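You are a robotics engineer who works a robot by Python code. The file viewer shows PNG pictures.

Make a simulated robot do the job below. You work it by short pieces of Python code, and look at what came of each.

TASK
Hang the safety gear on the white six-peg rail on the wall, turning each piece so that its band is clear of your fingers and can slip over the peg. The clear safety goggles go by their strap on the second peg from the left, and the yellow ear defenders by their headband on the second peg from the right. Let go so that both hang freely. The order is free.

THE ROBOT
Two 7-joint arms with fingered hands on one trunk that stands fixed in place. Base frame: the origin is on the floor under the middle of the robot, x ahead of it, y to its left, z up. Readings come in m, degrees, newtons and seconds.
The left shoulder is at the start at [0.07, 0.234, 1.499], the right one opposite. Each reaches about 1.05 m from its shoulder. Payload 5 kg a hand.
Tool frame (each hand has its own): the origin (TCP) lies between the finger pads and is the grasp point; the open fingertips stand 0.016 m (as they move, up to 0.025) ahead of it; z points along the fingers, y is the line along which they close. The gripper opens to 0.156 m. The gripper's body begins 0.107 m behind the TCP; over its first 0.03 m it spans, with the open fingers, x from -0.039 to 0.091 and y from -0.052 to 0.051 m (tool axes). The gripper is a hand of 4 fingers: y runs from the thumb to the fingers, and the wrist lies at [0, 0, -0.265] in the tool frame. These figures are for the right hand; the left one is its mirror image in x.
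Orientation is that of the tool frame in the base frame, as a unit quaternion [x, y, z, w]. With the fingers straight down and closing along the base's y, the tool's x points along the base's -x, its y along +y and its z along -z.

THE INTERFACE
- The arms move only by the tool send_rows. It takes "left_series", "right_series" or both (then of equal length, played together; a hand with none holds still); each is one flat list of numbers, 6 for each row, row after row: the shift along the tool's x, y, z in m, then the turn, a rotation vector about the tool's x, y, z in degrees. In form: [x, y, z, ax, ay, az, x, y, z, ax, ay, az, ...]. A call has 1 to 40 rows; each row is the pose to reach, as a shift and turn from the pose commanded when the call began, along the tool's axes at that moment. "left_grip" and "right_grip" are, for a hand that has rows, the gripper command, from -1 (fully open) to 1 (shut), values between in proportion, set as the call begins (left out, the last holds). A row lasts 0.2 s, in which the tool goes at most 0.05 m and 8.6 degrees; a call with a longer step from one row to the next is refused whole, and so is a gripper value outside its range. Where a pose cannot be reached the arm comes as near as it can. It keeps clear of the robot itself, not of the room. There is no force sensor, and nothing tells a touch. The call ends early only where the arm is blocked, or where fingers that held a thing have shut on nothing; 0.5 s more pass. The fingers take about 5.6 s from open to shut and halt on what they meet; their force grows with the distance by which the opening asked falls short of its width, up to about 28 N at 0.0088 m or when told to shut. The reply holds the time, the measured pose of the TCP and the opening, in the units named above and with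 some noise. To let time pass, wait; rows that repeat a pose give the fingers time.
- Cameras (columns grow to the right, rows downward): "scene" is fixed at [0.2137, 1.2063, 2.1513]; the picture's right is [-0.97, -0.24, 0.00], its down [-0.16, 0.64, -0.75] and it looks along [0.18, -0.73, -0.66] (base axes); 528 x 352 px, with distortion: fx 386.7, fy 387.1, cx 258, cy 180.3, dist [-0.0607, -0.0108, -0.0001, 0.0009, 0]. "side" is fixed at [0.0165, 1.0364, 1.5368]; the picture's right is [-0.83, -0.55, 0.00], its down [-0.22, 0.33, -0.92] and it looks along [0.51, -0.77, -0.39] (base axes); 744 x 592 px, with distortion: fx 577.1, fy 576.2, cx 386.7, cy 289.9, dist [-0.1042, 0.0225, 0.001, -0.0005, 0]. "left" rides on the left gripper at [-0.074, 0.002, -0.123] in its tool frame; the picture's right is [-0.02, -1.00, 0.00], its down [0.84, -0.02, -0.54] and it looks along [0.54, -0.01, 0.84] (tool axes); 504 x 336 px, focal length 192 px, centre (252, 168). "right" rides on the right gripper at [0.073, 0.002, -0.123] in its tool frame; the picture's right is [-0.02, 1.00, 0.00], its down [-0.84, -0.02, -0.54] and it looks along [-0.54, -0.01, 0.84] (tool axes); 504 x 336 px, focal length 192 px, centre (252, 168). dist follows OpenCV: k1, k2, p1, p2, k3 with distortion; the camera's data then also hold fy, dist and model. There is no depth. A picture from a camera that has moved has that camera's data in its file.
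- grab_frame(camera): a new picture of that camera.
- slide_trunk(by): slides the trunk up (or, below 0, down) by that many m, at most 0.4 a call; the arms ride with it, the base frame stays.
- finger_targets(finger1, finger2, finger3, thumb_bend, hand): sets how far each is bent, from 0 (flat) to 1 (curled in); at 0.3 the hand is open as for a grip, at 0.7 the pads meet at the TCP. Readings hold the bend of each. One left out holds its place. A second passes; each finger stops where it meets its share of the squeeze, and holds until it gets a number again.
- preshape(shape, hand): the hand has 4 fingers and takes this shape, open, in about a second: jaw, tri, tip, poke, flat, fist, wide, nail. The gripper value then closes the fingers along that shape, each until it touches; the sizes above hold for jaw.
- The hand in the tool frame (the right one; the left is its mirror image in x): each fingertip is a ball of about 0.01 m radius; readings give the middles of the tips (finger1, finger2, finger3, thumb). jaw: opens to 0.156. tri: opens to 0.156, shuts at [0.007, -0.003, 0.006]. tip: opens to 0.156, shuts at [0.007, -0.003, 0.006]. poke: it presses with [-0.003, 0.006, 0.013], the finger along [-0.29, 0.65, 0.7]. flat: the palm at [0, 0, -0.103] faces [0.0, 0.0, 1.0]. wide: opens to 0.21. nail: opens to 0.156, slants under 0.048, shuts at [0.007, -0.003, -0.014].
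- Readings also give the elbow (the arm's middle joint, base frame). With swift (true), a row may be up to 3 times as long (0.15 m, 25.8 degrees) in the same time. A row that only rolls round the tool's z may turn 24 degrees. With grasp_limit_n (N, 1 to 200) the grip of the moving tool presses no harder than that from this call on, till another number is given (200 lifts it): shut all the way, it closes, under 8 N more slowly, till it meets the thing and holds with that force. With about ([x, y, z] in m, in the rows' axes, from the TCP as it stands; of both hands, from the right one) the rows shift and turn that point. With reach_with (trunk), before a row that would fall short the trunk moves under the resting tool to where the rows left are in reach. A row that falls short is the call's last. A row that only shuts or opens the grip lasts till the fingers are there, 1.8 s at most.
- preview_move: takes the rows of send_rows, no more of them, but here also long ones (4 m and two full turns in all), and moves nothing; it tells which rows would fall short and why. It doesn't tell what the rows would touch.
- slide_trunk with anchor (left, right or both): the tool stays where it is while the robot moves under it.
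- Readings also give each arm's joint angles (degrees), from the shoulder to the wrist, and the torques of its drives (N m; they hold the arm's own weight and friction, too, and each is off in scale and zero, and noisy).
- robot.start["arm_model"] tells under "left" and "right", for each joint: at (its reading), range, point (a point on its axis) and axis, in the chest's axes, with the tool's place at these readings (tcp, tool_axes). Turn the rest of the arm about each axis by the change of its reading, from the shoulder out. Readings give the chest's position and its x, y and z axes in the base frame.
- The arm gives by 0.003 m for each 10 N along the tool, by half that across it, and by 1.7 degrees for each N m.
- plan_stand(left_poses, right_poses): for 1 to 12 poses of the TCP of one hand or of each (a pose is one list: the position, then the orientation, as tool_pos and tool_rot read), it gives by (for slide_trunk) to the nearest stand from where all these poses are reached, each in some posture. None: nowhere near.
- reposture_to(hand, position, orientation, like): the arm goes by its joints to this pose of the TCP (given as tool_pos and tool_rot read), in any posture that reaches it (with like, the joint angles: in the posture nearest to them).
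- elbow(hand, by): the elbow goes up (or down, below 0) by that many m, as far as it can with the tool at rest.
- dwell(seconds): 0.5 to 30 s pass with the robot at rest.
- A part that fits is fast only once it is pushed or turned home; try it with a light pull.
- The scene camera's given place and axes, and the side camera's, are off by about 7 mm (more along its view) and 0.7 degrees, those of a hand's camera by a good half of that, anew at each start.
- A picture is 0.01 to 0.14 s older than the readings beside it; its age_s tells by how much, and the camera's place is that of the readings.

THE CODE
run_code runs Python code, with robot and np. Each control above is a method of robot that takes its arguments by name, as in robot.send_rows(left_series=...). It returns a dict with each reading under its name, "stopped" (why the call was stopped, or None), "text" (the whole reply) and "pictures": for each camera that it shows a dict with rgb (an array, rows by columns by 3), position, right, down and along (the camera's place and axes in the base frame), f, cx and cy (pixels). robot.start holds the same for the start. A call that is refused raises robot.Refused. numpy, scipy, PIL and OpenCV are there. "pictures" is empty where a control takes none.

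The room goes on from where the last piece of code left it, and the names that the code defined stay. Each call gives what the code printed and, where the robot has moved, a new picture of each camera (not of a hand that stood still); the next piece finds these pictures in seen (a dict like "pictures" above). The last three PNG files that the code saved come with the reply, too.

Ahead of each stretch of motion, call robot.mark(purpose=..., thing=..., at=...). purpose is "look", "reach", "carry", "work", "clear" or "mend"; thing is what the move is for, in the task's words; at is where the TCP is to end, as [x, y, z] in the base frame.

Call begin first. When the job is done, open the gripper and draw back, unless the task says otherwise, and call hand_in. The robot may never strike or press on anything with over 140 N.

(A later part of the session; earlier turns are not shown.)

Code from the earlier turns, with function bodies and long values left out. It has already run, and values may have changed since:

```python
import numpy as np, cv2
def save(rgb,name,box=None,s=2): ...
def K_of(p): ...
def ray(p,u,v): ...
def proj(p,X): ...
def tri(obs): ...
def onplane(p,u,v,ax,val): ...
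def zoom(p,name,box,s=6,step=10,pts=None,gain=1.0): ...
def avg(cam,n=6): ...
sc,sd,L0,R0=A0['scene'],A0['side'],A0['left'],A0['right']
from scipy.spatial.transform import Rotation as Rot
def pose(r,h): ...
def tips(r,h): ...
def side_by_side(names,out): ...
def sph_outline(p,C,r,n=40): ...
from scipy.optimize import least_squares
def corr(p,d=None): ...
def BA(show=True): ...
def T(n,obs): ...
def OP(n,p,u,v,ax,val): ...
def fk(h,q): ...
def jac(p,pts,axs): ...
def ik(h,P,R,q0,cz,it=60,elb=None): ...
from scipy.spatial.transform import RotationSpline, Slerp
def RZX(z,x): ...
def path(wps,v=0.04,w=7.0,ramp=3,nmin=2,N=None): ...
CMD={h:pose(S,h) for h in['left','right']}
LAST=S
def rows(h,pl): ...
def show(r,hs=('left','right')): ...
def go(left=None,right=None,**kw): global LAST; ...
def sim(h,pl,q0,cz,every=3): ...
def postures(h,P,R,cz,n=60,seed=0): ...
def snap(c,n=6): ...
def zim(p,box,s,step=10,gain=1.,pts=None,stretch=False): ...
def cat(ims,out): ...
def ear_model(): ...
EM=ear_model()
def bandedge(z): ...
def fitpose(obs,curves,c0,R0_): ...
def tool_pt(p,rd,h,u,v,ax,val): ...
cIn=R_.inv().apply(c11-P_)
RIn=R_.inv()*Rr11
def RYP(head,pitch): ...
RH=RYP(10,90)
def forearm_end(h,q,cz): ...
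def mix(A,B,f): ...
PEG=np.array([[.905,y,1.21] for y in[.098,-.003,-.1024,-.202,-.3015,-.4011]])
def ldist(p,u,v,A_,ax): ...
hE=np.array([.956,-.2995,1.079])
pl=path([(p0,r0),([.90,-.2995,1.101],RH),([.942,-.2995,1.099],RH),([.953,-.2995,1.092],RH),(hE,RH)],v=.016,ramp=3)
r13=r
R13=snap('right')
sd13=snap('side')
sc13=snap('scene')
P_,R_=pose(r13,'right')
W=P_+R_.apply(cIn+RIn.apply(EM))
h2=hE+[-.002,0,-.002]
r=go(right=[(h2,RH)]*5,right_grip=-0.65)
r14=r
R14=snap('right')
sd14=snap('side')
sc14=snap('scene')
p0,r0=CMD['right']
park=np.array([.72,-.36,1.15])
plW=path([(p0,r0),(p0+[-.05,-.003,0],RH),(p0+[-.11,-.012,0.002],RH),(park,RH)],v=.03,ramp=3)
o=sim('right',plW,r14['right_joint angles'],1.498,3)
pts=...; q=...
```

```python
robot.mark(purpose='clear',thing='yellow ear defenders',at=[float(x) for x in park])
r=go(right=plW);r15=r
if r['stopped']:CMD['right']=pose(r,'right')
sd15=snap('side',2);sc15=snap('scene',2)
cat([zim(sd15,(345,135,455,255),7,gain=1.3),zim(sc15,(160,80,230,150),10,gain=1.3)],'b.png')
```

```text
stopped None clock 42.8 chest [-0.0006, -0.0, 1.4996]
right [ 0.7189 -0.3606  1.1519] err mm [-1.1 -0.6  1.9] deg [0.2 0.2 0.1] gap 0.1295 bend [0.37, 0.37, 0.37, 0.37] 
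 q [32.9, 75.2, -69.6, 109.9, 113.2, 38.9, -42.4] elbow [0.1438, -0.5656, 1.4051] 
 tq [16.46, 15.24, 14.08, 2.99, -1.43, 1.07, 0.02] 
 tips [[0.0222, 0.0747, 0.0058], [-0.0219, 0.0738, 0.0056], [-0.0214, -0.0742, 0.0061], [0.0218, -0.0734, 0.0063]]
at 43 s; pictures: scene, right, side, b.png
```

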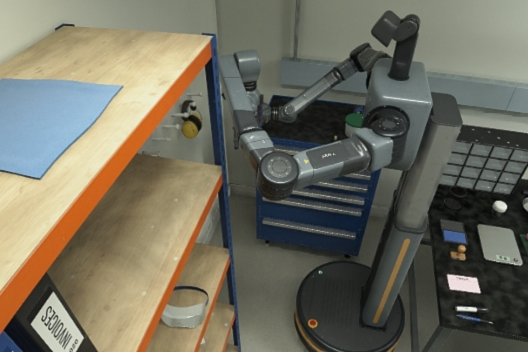

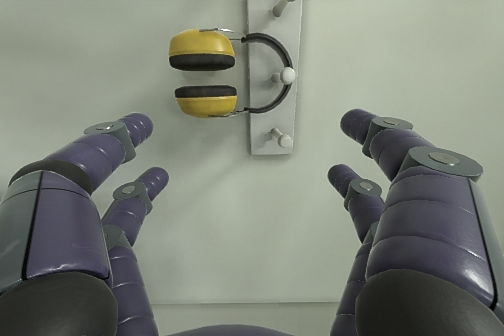

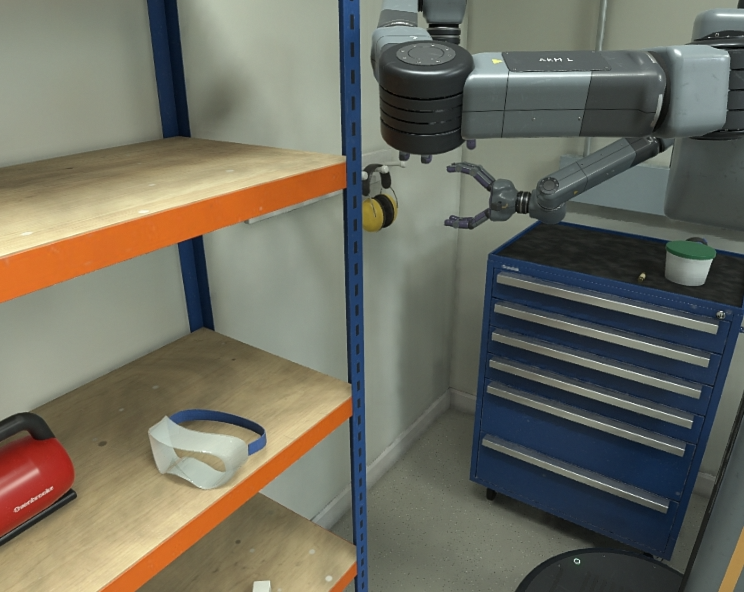

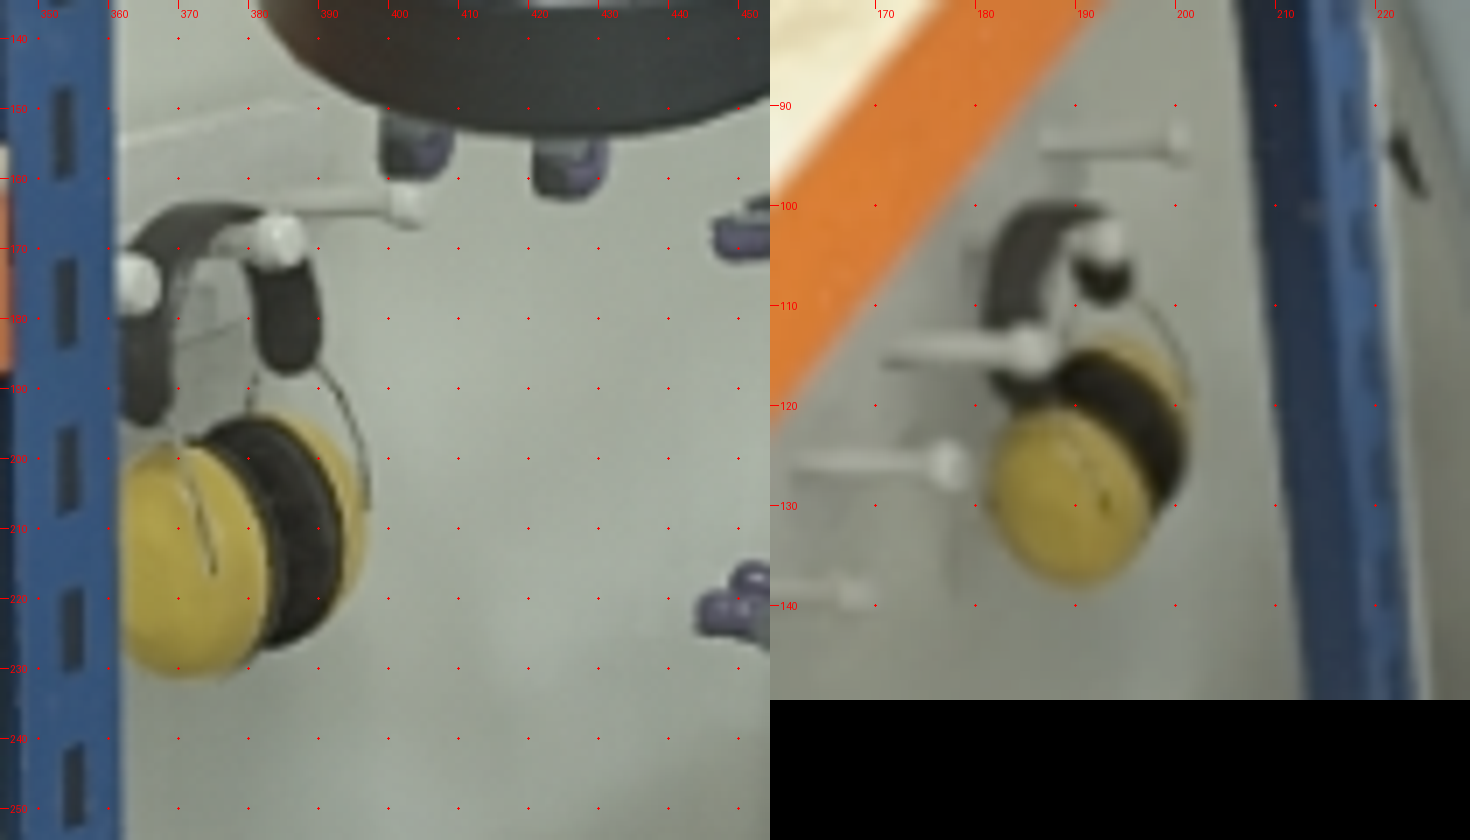

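```python
GC=[(sd,1,[(169,417),(180,410.5),(195,408.5),(215,410.5),(235,415),(250,420.5),(260,425.5),(264.5,431),(261,436.5),(248,444.5)]),
(sd,-1,[(177,423),(190,420),(205,419.5),(225,422),(240,426),(252,430.5),(260,435),(265.5,444),(260,449),(248,455.3)]),
(sc,1,[(175,286.3),(185,285),(195,286),(202,289),(207,294)]),(sc,-1,[(173.5,290),(185,288.3),(195,289.3),(202,292)]),
(L0,1,[(38,0),(45,13),(50,24),(51.7,35),(49,47)]),(L0,-1,[(46,0),(53,13),(58,24),(60.3,34),(57.5,48)])]
def cdist(p,C,uv):
    uv=np.array(uv,float);q=proj(p,C);A_=q[:-1];B_=q[1:]-A_
    t=np.clip(((uv[:,None]-A_)*B_).sum(2)/((B_*B_).sum(1)+1e-12),0,1)
    return np.linalg.norm(uv[:,None]-A_-t[...,None]*B_,axis=2).min(1)
def Gframe(yaw,tilt):
    b=np.array([np.sin(yaw),-np.cos(yaw),0]);X=b*np.cos(tilt)-np.array([0,0,np.sin(tilt)]);n=b*np.sin(tilt)+np.array([0,0,np.cos(tilt)])
    return RZX(n,X)
tt=np.linspace(-2.2,2.2,300)
def strap(x,s):return x[:3]+Gframe(x[3],x[4]).apply(np.stack([x[5]*np.cos(tt),x[6]*np.sin(tt),0*tt+s*x[7]],1))
def fitstrap(GC):
    G=[(corr(p),s,uv) for p,s,uv in GC]
    s_=least_squares(lambda x:np.concatenate([cdist(p,strap(x,s),uv) for p,s,uv in G]),[.64,.57,.98,.35,.1,.07,.085,.01],x_scale=[.01]*3+[.1]*2+[.01]*3)
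    print(s_.x,np.degrees(s_.x[3:5]),np.round(s_.fun,1));return s_.x
xs=fitstrap(GC);print('apex',strap(xs,0)[150])
zoom(sd,'a.png',(120,380,300,510),s=7,pts=proj(corr(sd),np.vstack([strap(xs,1),strap(xs,-1)])[::5]))
OP('red thing',sd,76,494,2,.947);OP('red thing',sd,0,545,2,.947)
for u,v in [(205,489),(162,473),(222,472)]:OP('bottom',sd,u,v,2,.949)
for u,v in [(191,327.7),(171,326.7)]:OP('bottom sc',sc,u,v,2,.952)
```

```text
[0.6613 0.5553 0.9587 0.2763 0.0448 0.0425 0.0873 0.0104] [15.8333  2.5689] [0.4 0.6 0.7 0.3 0.9 1.  0.1 0.5 1.6 1.  0.  0.1 0.2 0.  0.2 0.1 0.5 0.3 1.6 0.5 0.8 0.1 0.1 0.  1.9 0.7 0.1 0.2 0.1 0.  0.  0.2 1.1 0.5 0.4 0.4 0.7
 0.1 0.9]
apex [0.6735 0.5147 0.9568]
red thing [0.7279 0.7652 0.947 ]
red thing [0.7214 0.8796 0.947 ]
bottom [0.5809 0.6482 0.949 ]
bottom [0.6606 0.6632 0.949 ]
bottom [0.5882 0.6089 0.949 ]
bottom sc [0.5866 0.6535 0.952 ]
bottom sc [0.6528 0.6662 0.952 ]
at 43 s; pictures: a.png
```

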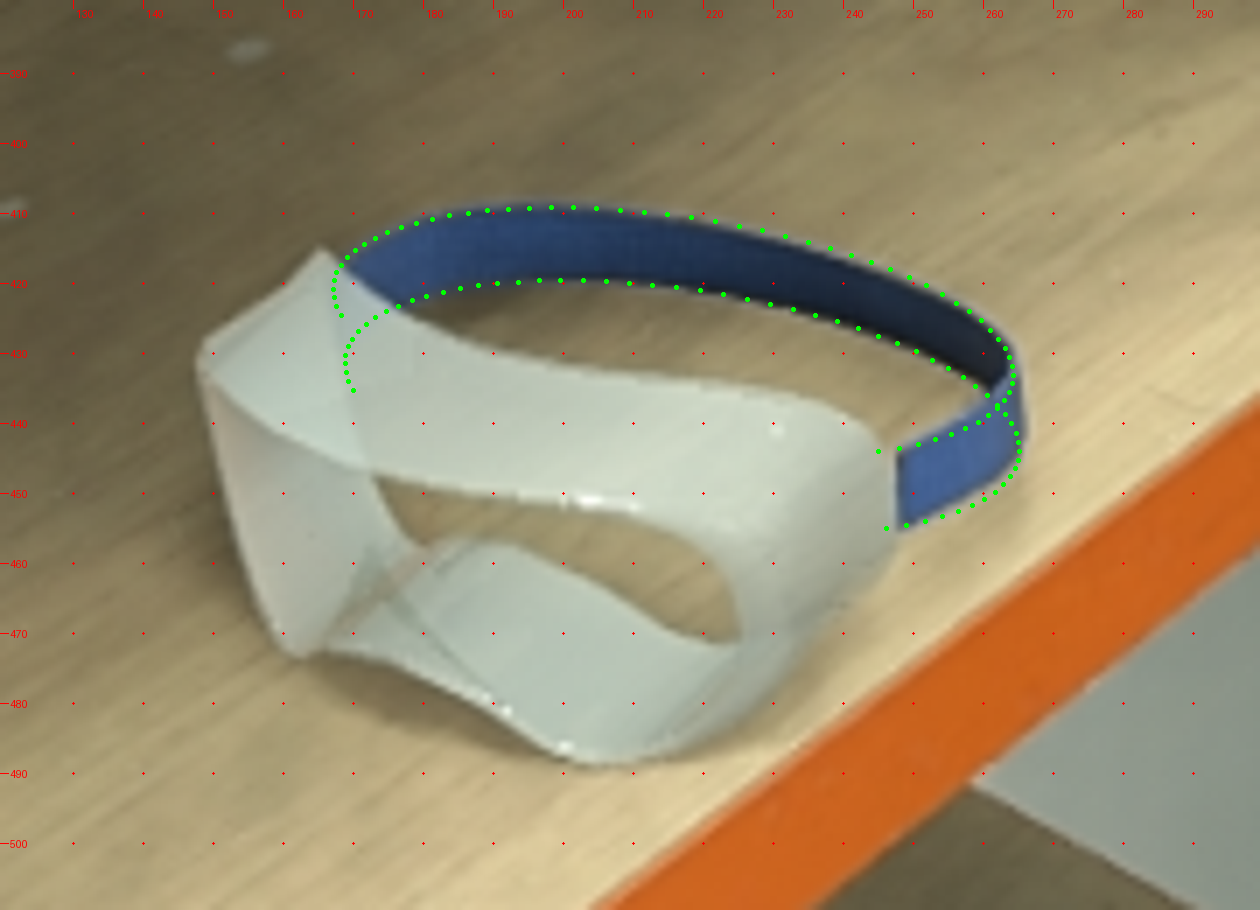

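```python
BOX={'post':([.547,.297,0],[.59,.337,1.8]),'upper':([.548,.30,1.331],[1,1.6,1.373]),'mid':([.548,.30,.905],[1,1.6,.947]),'top':([.548,.30,1.757],[1,1.6,1.8]),
'red':([.70,.755,.947],[.86,1.05,1.12]),'wall':([.997,-2,0],[2,2,3]),'cab':([-.04,-.9,0],[.64,-.42,.972]),'rail':([.979,-.45,1.153],[1,.15,1.243])}
for i,y in enumerate(PEG[:,1]):BOX['peg%d'%(i+1)]=([.898,y-.01,1.193],[.98,y+.01,1.221])
def spheres(h,q,cz,gap=.156):
    p,R,pts,ax=fk(h,q);o=np.array([0,0,cz]);p=p+o;pts=pts+o;fe=forearm_end(h,q,cz);s=-1 if h=='left' else 1;out=[]
    def seg(n,a,b,r,k=6):out.extend([(n,a+(b-a)*t,r) for t in np.linspace(0,1,k)])
    seg('upper',pts[1],pts[3],.06);seg('elbow',pts[3],pts[3],.085,1);seg('fore0',pts[3],pts[4],.052);seg('fore',pts[4],fe,.042,12);seg('wrist',fe,pts[5],.05,3)
    t=lambda v:p+R@np.array(v)
    seg('neck',pts[5],t([0,0,-.15]),.045)
    for y in[-.03,.03]:seg('palm',t([-.02,y,-.125]),t([.02,y,-.125]),.028,2)
    seg('cam',t([s*.05,0,-.13]),t([s*.076,0,-.128]),.024,2)
    for x in[-.022,.022]:
        for y in[-1,1]:
            seg('fing',t([x,y*.045,-.105]),t([x,y*.072,-.056]),.014,3);seg('fing',t([x,y*.072,-.056]),t([x,y*(gap/2+.01),.006]),.012,4)
    return out
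def clear(h,q,cz,gap=.156,extra=[]):
    best=[]
    sp=spheres(h,q,cz,gap)+extra;C=np.array([c for _,c,_ in sp]);rr=np.array([r for _,_,r in sp])
    for b,(lo,hi) in BOX.items():
        d=np.linalg.norm(np.maximum(0,np.maximum(np.array(lo)-C,C-np.array(hi))),axis=1)-rr;i=d.argmin();best.append((round(float(d[i]),3),sp[i][0],b))
    return sorted(best)[:2]
def Rgog(yaw,theta,tilt=0):
    G=Gframe(np.radians(yaw),np.radians(tilt));X,w,n=G.as_matrix().T;th=np.radians(theta)
    z=w*np.sin(th)-n*np.cos(th);return RZX(z,np.cross(-X,z))
cz=1.30
p0,r0=pose(r15,'left');p0=p0+[0,0,cz-1.4996]
gG=np.array([.622,.638,.99]);RGg=Rgog(14,28);preG=np.array([.565,.615,1.085]);RpG=Rgog(14,33)
sl=Slerp([0,1],Rot.concatenate([r0,RpG]))
wpsL=[(p0,r0),([.43,.15,1.155],sl(.15)),([.395,.32,1.14],sl(.5)),([.44,.52,1.11],sl(.85)),(preG,RpG)]
plL=path(wpsL,v=.045);print(len(plL))
pl2=path([(preG,RpG),(gG,RGg)],v=.025)
o=sim('left',plL+pl2,r15['left_joint angles'],cz,2)
print(clear('left',r15['left_joint angles'],cz))
for q,_ in o:print(clear('left',q,cz,.12))
```

```text
18
0 [0.516 0.085 1.162] [ 84.  42. -66. 104. -90. 110. -29.] 0.0 elb [0.35  0.448 1.283] wr [0.514 0.084 1.426]
2 [0.462 0.115 1.159] [ 82.  51. -64. 116. -88. 109. -25.] 0.0 elb [0.314 0.488 1.28 ] wr [0.45  0.113 1.423]
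4 [0.416 0.186 1.152] [ 79.  69. -59. 130. -87. 105. -27.] 0.0001 elb [0.222 0.552 1.287] wr [0.382 0.18  1.414]
6 [0.398 0.27  1.145] [ 76.  93. -56. 138. -86.  95. -39.] 0.0001 elb [0.082 0.586 1.316] wr [0.338 0.259 1.402]
8 [0.397 0.356 1.136] [ 76. 115. -61. 140. -85.  82. -54.] 0.0 elb [-0.044  0.565  1.344] wr [0.313 0.34  1.386]
10 [0.412 0.44  1.124] [ 77. 125. -68. 135. -87.  71. -67.] 0.0 elb [-0.098  0.54   1.35 ] wr [0.308 0.418 1.366]
12 [0.44  0.521 1.11 ] [ 78. 126. -75. 126. -89.  63. -75.] 0.0 elb [-0.103  0.538  1.347] wr [0.319 0.493 1.343]
14 [0.5   0.581 1.096] [ 77. 117. -77. 114. -91.  58. -78.] 0.0 elb [-0.057  0.561  1.338] wr [0.366 0.548 1.322]
16 [0.554 0.61  1.087] [ 76. 109. -77. 104. -92.  56. -79.] 0.0 elb [-0.009  0.577  1.327] wr [0.415 0.576 1.309]
18 [0.568 0.616 1.08 ] [ 76. 106. -78. 101. -92.  56. -79.] 0.0001 elb [0.006 0.58  1.324] wr [0.429 0.582 1.303]
20 [0.583 0.622 1.055] [ 75. 103. -79.  97. -93.  55. -79.] 0.0 elb [0.027 0.584 1.318] wr [0.449 0.589 1.281]
22 [0.604 0.631 1.02 ] [ 73.  98. -81.  91. -93.  53. -81.] 0.0 elb [0.058 0.586 1.309] wr [0.477 0.599 1.25 ]
24 [0.619 0.637 0.995] [ 72.  94. -82.  86. -92.  52. -82.] 0.0 elb [0.08  0.587 1.302] wr [0.497 0.606 1.228]
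25 [0.622 0.638 0.99 ] [ 72.  93. -82.  85. -92.  52. -82.] 0.0001 elb [0.085 0.586 1.3  ] wr [0.501 0.608 1.224]
[(0.017, 'fore', 'post'), (0.019, 'fore', 'upper')]
[(0.023, 'fore', 'post'), (0.025, 'fore', 'upper')]
[(0.036, 'fore', 'post'), (0.038, 'fore', 'upper')]
[(0.056, 'fore', 'post'), (0.058, 'fore', 'upper')]
[(0.079, 'fore', 'post'), (0.083, 'fore', 'upper')]
[(0.085, 'wrist', 'post'), (0.096, 'wrist', 'upper')]
[(0.089, 'cam', 'post'), (0.099, 'cam', 'upper')]
[(0.083, 'cam', 'post'), (0.093, 'cam', 'upper')]
[(0.09, 'cam', 'post'), (0.1, 'cam', 'upper')]
[(0.097, 'cam', 'post'), (0.106, 'cam', 'upper')]
[(0.099, 'fing', 'post'), (0.108, 'cam', 'upper')]
[(0.096, 'fing', 'post'), (0.108, 'cam', 'upper')]
[(0.105, 'cam', 'upper'), (0.106, 'fing', 'post')]
[(0.1, 'cam', 'upper'), (0.127, 'fing', 'post')]
[(0.089, 'cam', 'upper'), (0.148, 'fing', 'post')]
[(0.076, 'cam', 'upper'), (0.128, 'fing', 'mid')]
[(0.07, 'cam', 'upper'), (0.115, 'fing', 'mid')]
[(0.071, 'cam', 'upper'), (0.111, 'fing', 'mid')]
[(0.072, 'neck', 'upper'), (0.109, 'fing', 'mid')]
[(0.071, 'neck', 'upper'), (0.104, 'fing', 'mid')]
[(0.067, 'wrist', 'upper'), (0.094, 'fing', 'mid')]
[(0.061, 'wrist', 'upper'), (0.079, 'fing', 'mid')]
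[(0.057, 'wrist', 'upper'), (0.062, 'fing', 'mid')]
[(0.045, 'fing', 'mid'), (0.057, 'wrist', 'upper')]
[(0.03, 'fing', 'mid'), (0.061, 'wrist', 'upper')]
[(0.02, 'fing', 'mid'), (0.065, 'wrist', 'upper')]
[(0.015, 'fing', 'mid'), (0.067, 'wrist', 'upper')]
at 43 s; pictures: none, as the robot has not moved
```

```python
cz=1.30
wpsL=[(p0,r0),([.45,.15,1.16],sl(.08)),([.42,.32,1.15],sl(.3)),([.455,.51,1.12],sl(.7)),(preG,RpG)]
plL=path(wpsL,v=.045);print(len(plL))
o=sim('left',plL+pl2,r15['left_joint angles'],cz,0)
print('max q4',max(q[3] for q,_ in o),[clear('left',q,cz,.13)[0] for q,_ in o[:16]])
qG=o[-1][0];print(qG)
G0=Gframe(np.radians(14),0);Rin=G0.inv()*RGg
def Rcar(head,pitch,roll=0):
    return Rot.from_euler('z',head,degrees=True)*Rot.from_euler('y',-pitch,degrees=True)*Rot.from_euler('x',roll,degrees=True)*Rin
print(np.degrees((Rcar(-76,0).inv()*RGg).magnitude()))
GS=[([0,0,0],.04),([.01,.05,0],.04),([.01,-.05,0],.04)]+[([.06+.07*np.cos(u),.085*np.sin(u),-.02],.014) for u in np.linspace(-1.8,1.8,9)]
def gsph(p,R):return [('gog',p+(R*Rin.inv()).apply(c),r_) for c,r_ in GS]
RHg=Rcar(-6,90);sl2=Slerp([0,1],Rot.concatenate([RGg,RHg]));print(np.degrees((RGg.inv()*RHg).magnitude()))
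wpsC=[(gG,RGg),(gG+[-.01,0,.04],RGg),([.47,.55,1.06],Rcar(-72,0,-5)),([.385,.36,1.07],Rcar(-58,0,-12)),([.44,.15,1.08],Rcar(-38,15,-8)),([.62,.03,1.09],Rcar(-18,55)),([.78,-.003,1.1],Rcar(-7,86)),([.85,-.003,1.1],RHg),([.93,-.003,1.1],RHg)]
plC=path(wpsC,v=.04);print(len(plC))
o=sim('left',plC,qG,cz,2)
for (q,_),(p,R) in list(zip(o,plC))[::2]:print(clear('left',q,cz,.04,gsph(p,R)))
```

```text
17
max q4 130.8416798996894 [(0.022, 'fore', 'post'), (0.032, 'fore', 'post'), (0.048, 'fore', 'post'), (0.059, 'fore', 'post'), (0.048, 'wrist', 'post'), (0.052, 'wrist', 'post'), (0.046, 'cam', 'post'), (0.052, 'cam', 'post'), (0.066, 'cam', 'post'), (0.07, 'cam', 'upper'), (0.072, 'cam', 'upper'), (0.073, 'cam', 'upper'), (0.07, 'cam', 'upper'), (0.065, 'cam', 'upper'), (0.066, 'cam', 'upper'), (0.07, 'cam', 'upper')]
[ 70.4764  92.9754 -80.6304  85.2958 -91.8736  52.1942 -82.1968]
1.9874490668146283e-14
109.20747972534414
35
0 [0.621 0.638 1.001] [ 71.  94. -80.  86. -92.  53. -82.] 0.0 elb [0.082 0.586 1.302] wr [0.5   0.608 1.235]
2 [0.591 0.631 1.041] [ 73.  99. -78.  92. -92.  58. -81.] 0.0 elb [0.05  0.586 1.314] wr [0.472 0.601 1.276]
4 [0.523 0.594 1.054] [ 73. 109. -77. 106. -92.  61. -75.] 0.0 elb [-0.008  0.577  1.331] wr [0.415 0.563 1.293]
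6 [0.465 0.544 1.061] [ 73. 117. -76. 118. -93.  64. -67.] 0.0 elb [-0.051  0.562  1.344] wr [0.368 0.511 1.305]
8 [0.422 0.479 1.065] [ 73. 120. -73. 129. -94.  70. -54.] 0.0 elb [-0.067  0.555  1.351] wr [0.341 0.444 1.315]
10 [0.392 0.407 1.068] [ 73. 117. -70. 138. -95.  77. -38.] 0.0 elb [-0.052  0.561  1.349] wr [0.325 0.37  1.321]
12 [0.387 0.33  1.071] [ 72. 105. -65. 143. -97.  86. -16.] 0.0 elb [0.015 0.581 1.332] wr [0.324 0.29  1.326]
14 [0.401 0.253 1.075] [  72.   88.  -63.  143. -101.   93.    6.] 0.0 elb [0.117 0.584 1.3  ] wr [0.327 0.216 1.326]
16 [0.426 0.179 1.078] [  73.   69.  -64.  141. -109.  100.   27.] 0.0 elb [0.219 0.552 1.268] wr [0.331 0.146 1.323]
18 [0.465 0.118 1.082] [  74.   55.  -67.  137. -120.  104.   43.] 0.0 elb [0.292 0.503 1.248] wr [0.338 0.086 1.312]
20 [0.513 0.08  1.085] [  74.   46.  -71.  133. -133.  105.   55.] 0.0 elb [0.33  0.464 1.237] wr [0.35  0.042 1.29 ]
22 [0.567 0.051 1.087] [  74.   38.  -75.  127. -147.  105.   63.] 0.0 elb [0.356 0.428 1.229] wr [0.371 0.002 1.259]
24 [0.626 0.028 1.09 ] [  74.   32.  -79.  120. -162.  104.   70.] 0.0 elb [0.374 0.395 1.222] wr [ 0.403 -0.032  1.22 ]
26 [0.682 0.011 1.095] [  89.   24.  -97.  110. -164.  100.   90.] 0.0001 elb [0.404 0.348 1.292] wr [ 0.44  -0.062  1.176]
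28 [ 0.746 -0.001  1.099] [  98.   12. -111.   95. -164.   98.  107.] 0.0001 elb [0.418 0.276 1.336] wr [ 0.499 -0.09   1.131]
30 [ 0.824 -0.003  1.1  ] [  98.    3. -118.   77. -164.   90.  114.] 0.0 elb [0.421 0.223 1.334] wr [ 0.578 -0.101  1.103]
32 [ 0.897 -0.003  1.1  ] [  95.   -3. -119.   59. -164.   80.  113.] 0.0 elb [0.419 0.188 1.313] wr [ 0.651 -0.102  1.1  ]
34 [ 0.93  -0.003  1.1  ] [  92.   -6. -119.   49. -164.   74.  111.] 0.0 elb [0.416 0.166 1.298] wr [ 0.685 -0.102  1.1  ]
[(0.014, 'gog', 'mid'), (0.058, 'wrist', 'upper')]
[(0.044, 'wrist', 'upper'), (0.054, 'gog', 'mid')]
[(0.065, 'gog', 'mid'), (0.089, 'wrist', 'upper')]
[(0.072, 'gog', 'mid'), (0.079, 'gog', 'post')]
[(0.049, 'gog', 'post'), (0.075, 'gog', 'mid')]
[(0.039, 'gog', 'post'), (0.086, 'gog', 'mid')]
[(0.04, 'gog', 'post'), (0.09, 'gog', 'mid')]
[(0.049, 'gog', 'post'), (0.103, 'gog', 'mid')]
[(0.079, 'gog', 'post'), (0.133, 'gog', 'mid')]
[(0.111, 'gog', 'post'), (0.145, 'fore', 'upper')]
[(0.12, 'fore0', 'post'), (0.133, 'fore0', 'upper')]
[(0.098, 'fore0', 'post'), (0.119, 'fore0', 'upper')]
[(0.084, 'fore0', 'post'), (0.115, 'fore0', 'upper')]
[(0.059, 'elbow', 'post'), (0.065, 'elbow', 'upper')]
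[(0.045, 'elbow', 'post'), (0.047, 'elbow', 'upper')]
[(0.035, 'gog', 'peg1'), (0.039, 'gog', 'peg2')]
[(-0.005, 'gog', 'peg2'), (0.004, 'gog', 'peg3')]
[(-0.005, 'gog', 'peg2'), (0.004, 'gog', 'peg3')]
at 43 s; pictures: none, as the robot has not moved
```

```python
RGg=Rgog(14,27,9);RpG=Rgog(14,31,9);G0=Gframe(np.radians(14),np.radians(9));Rin=G0.inv()*RGg
preG=np.array([.572,.607,1.085])
RHg=Rcar(-6,81)
for cz in[1.27,1.2,1.15]:
    p0,r0=pose(r15,'left');p0=p0+[0,0,cz-1.4996];sl=Slerp([0,1],Rot.concatenate([r0,RpG]))
    zz=lambda f:p0[2]*(1-f)+1.11*f
    wpsL=[(p0,r0),([.445,.15,zz(.2)],sl(.08)),([.415,.32,zz(.6)],sl(.3)),([.455,.51,1.105],sl(.7)),(preG,RpG)]
    plL=path(wpsL,v=.045);pl2=path([(preG,RpG),(gG,RGg)],v=.025)
    o=sim('left',plL+pl2,r15['left_joint angles'],cz,0)
    print(cz,'max q4',max(q[3] for q,_ in o),sorted([clear('left',q,cz,.13)[0] for q,_ in o[2:17]])[:2]);qG=o[-1][0];print(qG)
    wpsC=[(gG,RGg),(gG+[-.01,0,.04],RGg),([.48,.55,1.09],Rcar(-74,-9,-6)),([.40,.36,1.115],Rcar(-64,-5,-16)),([.46,.15,1.115],Rcar(-42,12,-10)),([.63,.03,1.11],Rcar(-20,48)),([.78,-.003,1.1],Rcar(-7,77)),([.85,-.003,1.1],RHg),([.93,-.003,1.085],RHg)]
    plC=path(wpsC,v=.04);print(len(plC))
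    o=sim('left',plC,qG,cz,3)
    print([clear('left',q,cz,.04,gsph(p,R))[0] for (q,_),(p,R) in list(zip(o,plC))[::3]])
    q=np.array(r15['right_joint angles'])
    for cz_ in np.linspace(1.498,cz,15):q,e,pts=ik('right',park,RH,q,cz_)
    print('right',np.round(q),e,pts[3],clear('right',q,cz))
```

```text
1.27 max q4 131.35758920074556 [(0.049, 'cam', 'post'), (0.049, 'wrist', 'upper')]
[  69.2035   91.6571  -73.4783   88.8826 -104.2559   61.1888  -76.4991]
34
0 [0.62  0.638 1.001] [  70.   92.  -73.   89. -104.   62.  -77.] 0.0 elb [0.09  0.586 1.273] wr [0.513 0.573 1.234]
3 [0.561 0.615 1.064] [  73.  101.  -69.  100. -101.   71.  -75.] 0.0 elb [0.038 0.585 1.292] wr [0.461 0.55  1.3  ]
6 [0.473 0.541 1.092] [ 75. 110. -66. 117. -97.  81. -66.] 0.0 elb [-0.017  0.574  1.307] wr [0.395 0.478 1.337]
9 [0.416 0.438 1.11 ] [ 76. 108. -61. 128. -92.  94. -49.] 0.0 elb [-0.003  0.577  1.304] wr [0.37  0.385 1.365]
12 [0.403 0.321 1.115] [ 76.  93. -58. 134. -88. 102. -22.] 0.0 elb [0.082 0.586 1.285] wr [0.365 0.283 1.374]
15 [0.434 0.206 1.115] [ 78.  71. -58. 133. -95. 105.  10.] 0.0 elb [0.211 0.557 1.257] wr [0.367 0.179 1.37 ]
18 [0.491 0.112 1.115] [  80.   52.  -63.  129. -111.  105.   36.] 0.0 elb [0.307 0.494 1.243] wr [0.373 0.089 1.35 ]
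21 [0.568 0.057 1.112] [  81.   40.  -69.  124. -131.  105.   53.] 0.0 elb [0.356 0.437 1.236] wr [0.395 0.02  1.309]
24 [0.655 0.021 1.108] [  81.   31.  -77.  115. -153.  102.   66.] 0.0 elb [0.386 0.386 1.227] wr [ 0.438 -0.038  1.248]
27 [ 0.744 -0.001  1.101] [  91.   19.  -95.   99. -164.   97.   89.] 0.0 elb [0.412 0.32  1.274] wr [ 0.503 -0.086  1.171]
30 [ 0.863 -0.003  1.099] [  95.    8. -106.   73. -164.   83.   98.] 0.0 elb [0.422 0.248 1.291] wr [ 0.619 -0.098  1.136]
33 [ 0.93  -0.003  1.085] [  92.    0. -107.   54. -164.   73.   96.] 0.0 elb [0.421 0.203 1.272] wr [ 0.686 -0.098  1.122]
[(0.0, 'gog', 'mid'), (0.039, 'wrist', 'upper'), (0.079, 'cam', 'upper'), (0.036, 'gog', 'post'), (0.03, 'gog', 'post'), (0.057, 'gog', 'post'), (0.113, 'gog', 'post'), (0.089, 'fore0', 'post'), (0.067, 'fore0', 'post'), (0.05, 'elbow', 'post'), (-0.01, 'gog', 'peg2'), (-0.014, 'gog', 'peg2')]
right [ 48.  93. -57. 126. 158.  25. -70.] 1.424127489117914e-05 [ 0.0888 -0.5857  1.2773] [(0.099, 'fing', 'cab'), (0.157, 'fing', 'peg6')]
1.2 max q4 128.59135078846774 [(0.049, 'cam', 'post'), (0.049, 'fore', 'post')]
[  72.4447   92.0378  -68.0596   89.1738 -103.3799   69.5725  -78.8819]
34
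0 [0.62  0.638 1.001] [  73.   92.  -67.   89. -103.   71.  -79.] 0.0 elb [0.09  0.586 1.207] wr [0.513 0.573 1.234]
3 [0.561 0.615 1.064] [  77.   99.  -64.   99. -100.   80.  -78.] 0.0 elb [0.046 0.585 1.221] wr [0.461 0.55  1.3  ]
6 [0.473 0.541 1.092] [ 79. 107. -60. 114. -95.  91. -68.] 0.0 elb [-0.003  0.578  1.231] wr [0.395 0.478 1.337]
9 [0.416 0.438 1.11 ] [ 81. 103. -55. 124. -88. 105. -50.] 0.0 elb [0.021 0.582 1.227] wr [0.37  0.385 1.365]
12 [0.403 0.321 1.115] [ 81.  88. -52. 129. -83. 112. -21.] 0.0 elb [0.112 0.584 1.214] wr [0.365 0.283 1.374]
15 [0.434 0.206 1.115] [ 83.  66. -54. 129. -89. 113.  10.] 0.0 elb [0.236 0.545 1.2  ] wr [0.367 0.179 1.37 ]
18 [0.491 0.112 1.115] [  86.   49.  -59.  125. -104.  111.   34.] 0.0 elb [0.32  0.483 1.201] wr [0.373 0.089 1.35 ]
21 [0.568 0.057 1.112] [  88.   39.  -66.  120. -124.  108.   50.] 0.0 elb [0.363 0.43  1.204] wr [0.395 0.02  1.309]
24 [0.655 0.021 1.108] [  88.   30.  -75.  113. -146.  104.   63.] 0.0 elb [0.39  0.383 1.2  ] wr [ 0.438 -0.038  1.248]
27 [ 0.744 -0.001  1.101] [  90.   21.  -86.  100. -164.  100.   80.] 0.0 elb [0.409 0.33  1.205] wr [ 0.503 -0.086  1.171]
30 [ 0.863 -0.003  1.099] [  97.   11.  -99.   76. -164.   85.   91.] 0.0 elb [0.419 0.266 1.238] wr [ 0.619 -0.098  1.136]
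33 [ 0.93  -0.003  1.085] [  95.    3. -100.   58. -164.   75.   89.] 0.0 elb [0.422 0.222 1.224] wr [ 0.686 -0.098  1.122]
[(0.0, 'gog', 'mid'), (0.041, 'wrist', 'upper'), (0.079, 'cam', 'upper'), (0.036, 'gog', 'post'), (0.03, 'gog', 'post'), (0.057, 'gog', 'post'), (0.111, 'fore', 'post'), (0.085, 'fore0', 'post'), (0.065, 'fore0', 'post'), (0.053, 'elbow', 'post'), (-0.01, 'gog', 'peg2'), (-0.014, 'gog', 'peg2')]
right [  7. 106. -12. 127. 164.  26. -61.] 1.5125288862906175e-06 [ 0.0898 -0.5728  1.2949] [(0.099, 'fing', 'cab'), (0.157, 'fing', 'peg6')]
1.15 max q4 126.39779296756382 [(0.049, 'cam', 'post'), (0.049, 'fore', 'post')]
[  74.8363   91.1474  -63.9094   88.2606 -103.4404   75.8955  -80.5946]
34
0 [0.62  0.638 1.001] [  76.   91.  -63.   88. -103.   77.  -81.] 0.0 elb [0.095 0.586 1.159] wr [0.513 0.573 1.234]
3 [0.561 0.615 1.064] [  79.   97.  -59.   96. -101.   87.  -79.] 0.0 elb [0.059 0.586 1.169] wr [0.461 0.55  1.3  ]
6 [0.473 0.541 1.092] [ 82. 104. -56. 111. -95.  99. -70.] 0.0 elb [0.017 0.582 1.176] wr [0.395 0.478 1.337]
9 [0.416 0.438 1.11 ] [ 84.  98. -51. 120. -87. 113. -50.] 0.0 elb [0.049 0.585 1.173] wr [0.37  0.385 1.365]
12 [0.403 0.321 1.115] [ 18. 109.  12. 125. -69. 102. -26.] 0.0 elb [0.064 0.565 1.272] wr [0.365 0.283 1.374]
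15 [0.434 0.206 1.115] [  2. 128.  27. 126. -57.  81.  -3.] 0.0 elb [0.09  0.501 1.379] wr [0.367 0.179 1.37 ]
18 [0.491 0.112 1.115] [ -4. 146.  35. 123. -56.  64.  22.] 0.0 elb [0.12  0.416 1.448] wr [0.373 0.089 1.35 ]
21 [0.568 0.057 1.112] [-30. 147.  59. 116. -86.  73.  57.] 0.0 elb [0.24  0.402 1.41 ] wr [0.395 0.02  1.309]
24 [0.655 0.021 1.108] [ -66.  147.   87.  112. -126.   93.   71.] 0.0142 elb [0.356 0.398 1.276] wr [ 0.434 -0.019  1.249]
27 [ 0.744 -0.001  1.101] [ -66.  147.   79.  110. -144.   84.   87.] 0.0669 elb [0.358 0.398 1.271] wr [ 0.481 -0.001  1.186]
30 [ 0.863 -0.003  1.099] [ -66.  147.   73.  100. -152.   70.   91.] 0.1143 elb [0.358 0.399 1.268] wr [0.563 0.038 1.167]
33 [ 0.93  -0.003  1.085] [ -66.  147.   71.   94. -152.   61.   90.] 0.1447 elb [0.359 0.399 1.267] wr [0.604 0.066 1.161]
[(0.0, 'gog', 'mid'), (0.042, 'wrist', 'upper'), (0.079, 'cam', 'upper'), (0.036, 'gog', 'post'), (0.03, 'gog', 'post'), (0.057, 'gog', 'post'), (0.113, 'gog', 'post'), (0.159, 'gog', 'post'), (0.085, 'fore0', 'post'), (0.073, 'fore0', 'post'), (-0.01, 'gog', 'peg2'), (-0.014, 'gog', 'peg2')]
right [  5. 119.  -7. 128. 164.  27. -48.] 8.446227030342154e-06 [ 0.0874 -0.5434  1.3178] [(0.099, 'fing', 'cab'), (0.157, 'fing', 'peg6')]
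at 43 s; pictures: none, as the robot has not moved
```

```python
robot.mark(purpose='reach',thing='clear safety goggles',at=[float(x) for x in gG])
r=robot.slide_trunk(by=-0.21,anchor='right');r16=r;LAST={**LAST,**r}
CMD['left']=pose(r,'left');CMD['right']=pose(r,'right');show(r)
cz=r['chest position'][2]
p0,r0=CMD['left'];sl=Slerp([0,1],Rot.concatenate([r0,RpG]))
wpsL=[(p0,r0),([.44,.15,1.148],sl(.08)),([.41,.32,1.135],sl(.3)),([.45,.51,1.11],sl(.7)),(preG,RpG)]
plL=path(wpsL,v=.045);print(len(plL))
o=sim('left',plL,r['left_joint angles'],cz,4);print([clear('left',q,cz,.13)[0] for q,_ in o])
print(robot.preview_move(left_series=rows('left',plL))['text'])
```

```text
stopped None clock 46.6 chest [-0.0004, 0.0016, 1.2879]
left [0.5281 0.0821 1.1517] err mm [0. 0. 0.] deg [0. 0. 0.] gap 0.1561 bend [0.3, 0.3, 0.3, 0.3] 
 q [84.3, 41.0, -66.9, 101.3, -90.5, 109.8, -30.7] elbow [0.3541, 0.4394, 1.2729] 
 tq [20.31, 0.81, 13.23, 1.21, 1.23, -0.03, 0.01] 
 tips [[-0.0218, 0.0877, 0.0054], [0.0218, 0.0883, 0.0063], [0.0224, -0.088, 0.0059], [-0.0216, -0.0878, 0.006]]
right [ 0.719  -0.3607  1.152 ] err mm [0. 0. 0.] deg [0. 0. 0.] gap 0.1295 bend [0.37, 0.37, 0.37, 0.37] 
 q [49.5, 92.3, -61.0, 125.5, 152.7, 25.9, -65.9] elbow [0.0935, -0.5863, 1.2893] 
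 tq [14.36, 12.37, 15.74, -0.2, -1.14, 0.6, 0.02] 
 tips [[0.0222, 0.0747, 0.0058], [-0.0219, 0.0738, 0.0056], [-0.0214, -0.0742, 0.0061], [0.0218, -0.0734, 0.0063]]
17
0 [0.517 0.087 1.151] [ 84.  43. -67. 104. -90. 110. -30.] 0.0 elb [0.349 0.449 1.272] wr [0.515 0.087 1.416]
4 [0.425 0.2   1.145] [ 80.  69. -60. 127. -86. 108. -32.] 0.0 elb [0.224 0.551 1.276] wr [0.405 0.191 1.408]
8 [0.414 0.377 1.129] [ 76. 106. -60. 132. -87.  92. -58.] 0.0 elb [0.009 0.58  1.32 ] wr [0.36  0.352 1.387]
12 [0.472 0.542 1.103] [ 75. 115. -69. 120. -95.  72. -74.] 0.0 elb [-0.046  0.564  1.331] wr [0.371 0.49  1.343]
16 [0.572 0.607 1.085] [  73.  103.  -71.  104. -103.   64.  -73.] 0.0 elb [0.026 0.583 1.312] wr [0.448 0.54  1.309]
[(0.022, 'fore', 'post'), (0.033, 'fore', 'post'), (0.051, 'fore', 'post'), (0.066, 'fore', 'post'), (0.059, 'wrist', 'post'), (0.058, 'wrist', 'post'), (0.054, 'cam', 'post'), (0.059, 'cam', 'post'), (0.067, 'cam', 'post'), (0.082, 'cam', 'upper'), (0.082, 'cam', 'upper'), (0.08, 'cam', 'upper'), (0.074, 'cam', 'upper'), (0.068, 'cam', 'upper'), (0.069, 'cam', 'upper'), (0.058, 'wrist', 'upper'), (0.049, 'wrist', 'upper')]
every row is in reach
left fingertips at the last pose, as now bent (base frame): [[0.573, 0.695, 1.103], [0.535, 0.689, 1.081], [0.577, 0.52, 1.053], [0.615, 0.526, 1.076]]
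at 47 s; pictures: scene, left, side
```

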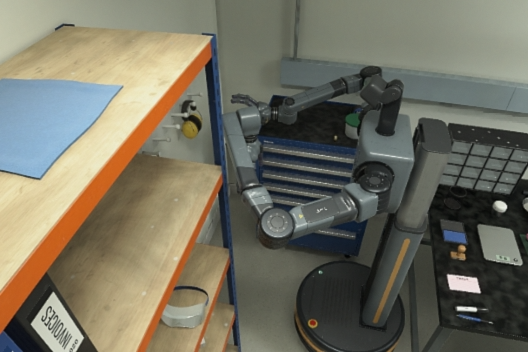

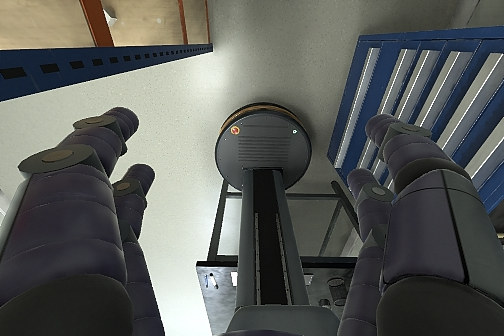

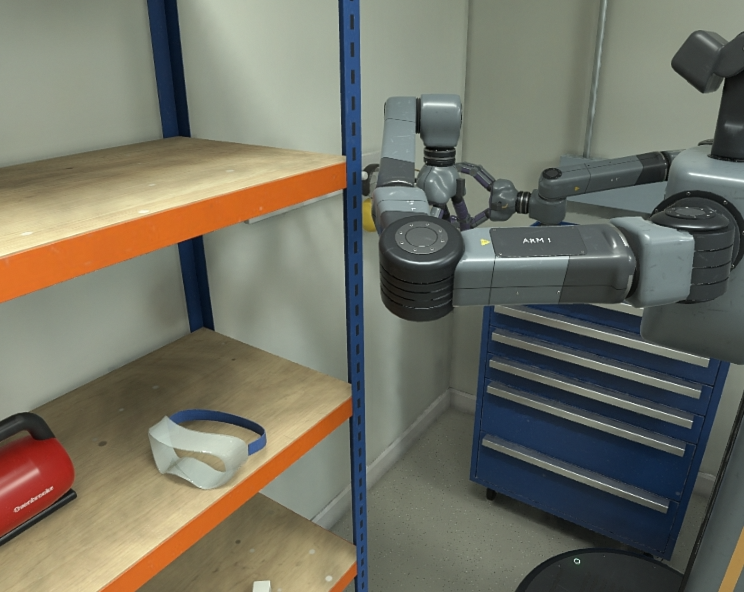

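```python
preG=np.array([.565,.607,1.08]);wpsL[-1]=(preG,RpG);plL=path(wpsL,v=.04)
robot.mark(purpose='reach',thing='clear safety goggles',at=[float(x) for x in gG])
r=go(left=plL,left_grip=-0.45);r17=r
if r['stopped']:CMD['left']=pose(r,'left')
L17=snap('left');sd17=snap('side');sc17=snap('scene')
zoom(L17,'a.png',(100,20,420,240),s=4.6,step=10,gain=1.1)
```

```text
stopped None clock 50.8 chest [0.0002, -0.0002, 1.2894]
left [0.5653 0.6067 1.0777] err mm [ 0.3 -0.3 -2.3] deg [-0.   0.4 -0.3] gap 0.11 bend [0.41, 0.41, 0.41, 0.42] 
 q [80.8, 103.7, -78.2, 104.8, -104.1, 65.0, -74.0] elbow [0.0184, 0.5821, 1.3065] 
 tq [9.52, 4.08, 14.49, 0.62, 0.81, -0.55, 0.04] 
 tips [[-0.0225, 0.0662, 0.0064], [0.022, 0.066, 0.0063], [0.0224, -0.0658, 0.0065], [-0.0219, -0.0666, 0.0057]]
at 51 s; pictures: scene, left, side, a.png
```

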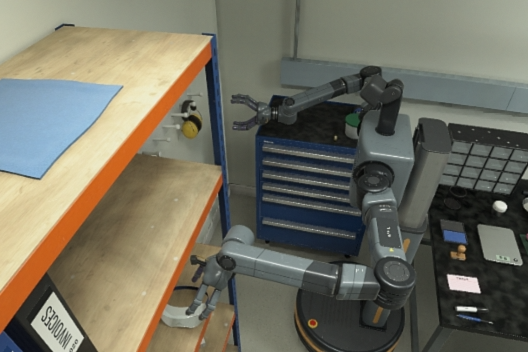

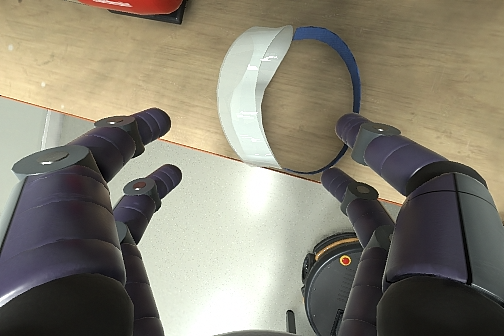

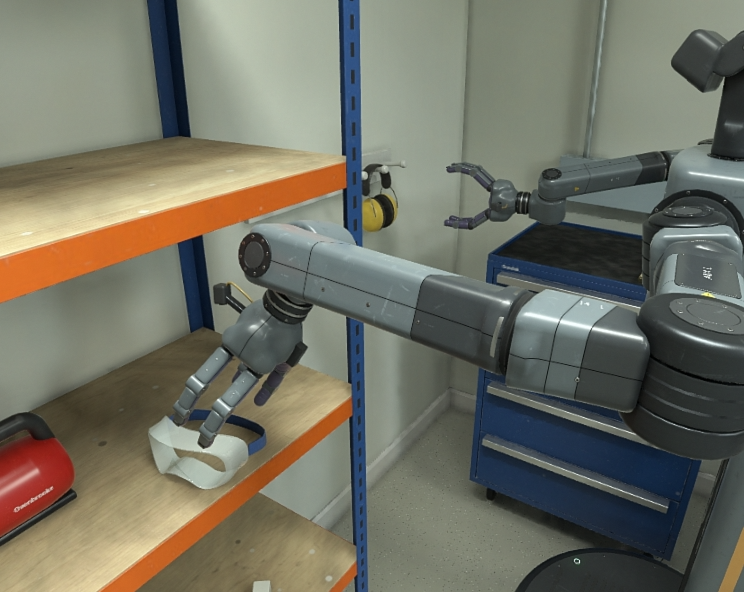

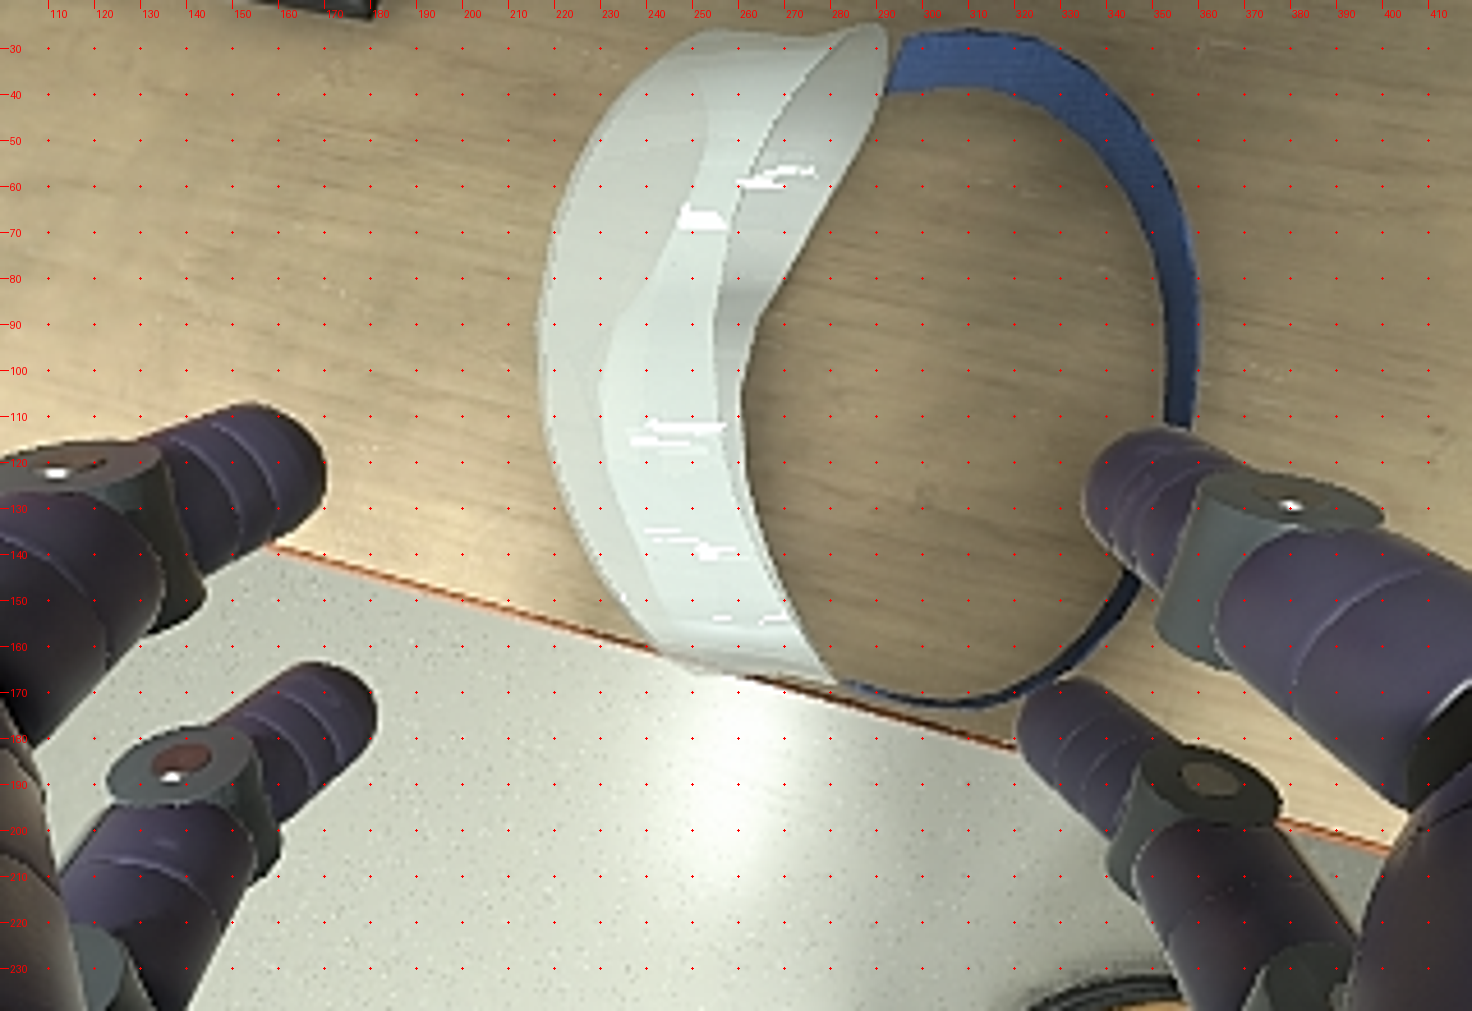

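```python
GC2=GC+[(L17,1,[(296,27.3),(310,25.7),(325,29),(340,39),(352,55),(358.5,75),(360.3,93),(358.5,111),(346,151),(335,163),(320,171),(305,173.3),(290,171)]),
(L17,-1,[(292.5,40),(305,38.3),(320,41),(335,50),(346,65),(352,85),(352.7,110),(343,145),(332,160),(318,169),(303,171.3),(283,167.3)])]
FC=[(L17,0,[(235,41),(224,58),(217.5,80),(216.5,97),(219,120),(228,143)]),(L17,1,[(272,40),(262,57),(256.5,77),(254.3,96),(256.5,116),(263,137),(272,154)]),
(sd,0,[(152,436.5),(160,442),(173,447),(190,450),(210,452)]),(sd,1,[(170,419),(177,424),(190,430),(210,433),(233,436)]),
(sc,0,[(163,311),(170,316),(180,317.3),(190,316.3),(198,313.5)]),(sc,1,[(167,303.8),(174,306.3),(182,307),(192,305.3),(202,302.7)])]
ww=np.linspace(-.08,.08,161)
def rimL(x,k):
    a_=x[8+4*k:12+4*k];return np.stack([a_[0]+a_[1]*(ww/.07)**2,ww,a_[2]-a_[3]*(ww/.07)**4],1)
def rim(x,k):return x[:3]+Gframe(x[3],x[4]).apply(rimL(x,k))
G_=[(corr(p),s,uv) for p,s,uv in GC2];F_=[(corr(p),s,uv) for p,s,uv in FC]
s_=least_squares(lambda x:np.concatenate([cdist(p,strap(x,s),uv) for p,s,uv in G_]+[cdist(p,rim(x,k),uv) for p,k,uv in F_]),[.64,.57,.97,.25,.15,.06,.085,.01,-.09,.02,.03,.01,-.05,.02,.035,.01],x_scale=[.01]*3+[.1]*2+[.01]*11,loss='soft_l1')
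xg=s_.x;print(xg,np.degrees(xg[3:5]),np.round(s_.fun,1))
print('apex',strap(xg,0)[150],'front top',rim(xg,0)[80],'rear top',rim(xg,1)[80])
GM=np.vstack([strap(xg,1)[::6],strap(xg,-1)[::6],rim(xg,0)[::5],rim(xg,1)[::5]])
cat([zim(L17,(200,15,375,185),4.5,20,pts=proj(corr(L17),GM)),zim(sd,(135,390,280,500),5,20,pts=proj(corr(sd),GM))],'a.png')
t17=tips(r17,'left')
zoom(sd17,'b.png',(140,340,320,500),s=6,pts=proj(corr(sd17),t17))
for u,v in[(158,137.7),(240,160.3),(320,182),(400,204.3)]:OP('edge',L17,u,v,2,.947)
```

```text
[ 0.6389  0.5729  0.9783  0.1649  0.3149  0.066   0.0814  0.0085 -0.1062  0.0286  0.0127 -0.001  -0.0699  0.0295  0.0277  0.0024] [ 9.4481 18.0417] [0.2 2.  2.  0.6 0.4 0.8 0.  0.1 2.3 0.  0.1 0.4 0.5 0.1 0.2 0.2 0.9 1.8 0.7 0.3 0.  0.  0.1 0.  0.1 0.6 0.5 0.5 0.5 0.5 0.8 0.  0.1 0.4 3.2 3.  4.
 4.6 3.9 2.2 1.4 0.7 0.  0.5 2.  3.  4.1 1.1 0.6 0.8 0.4 1.  1.8 2.  1.1 0.5 0.9 0.2 0.5 0.3 0.8 0.3 1.1 0.5 1.3 0.1 0.1 0.  1.3 1.6 0.2 0.5 0.5 0.1
 0.  0.2 0.3 0.1 0.2 0.3 0.2 0.3 0.4 0.  0.9 0.1 0.1 3.3 1.5 1.3 0.6 0.5 0.4 0.1 0.1 0.3 0.1]
apex [0.6498 0.5111 0.9579] front top [0.623  0.6686 1.0233] rear top [0.6294 0.6299 1.0263]
edge [0.5539 0.7709 0.947 ]
edge [0.5528 0.6416 0.947 ]
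edge [0.5523 0.5284 0.947 ]
edge [0.5511 0.4259 0.947 ]
at 51 s; pictures: a.png, b.png
```

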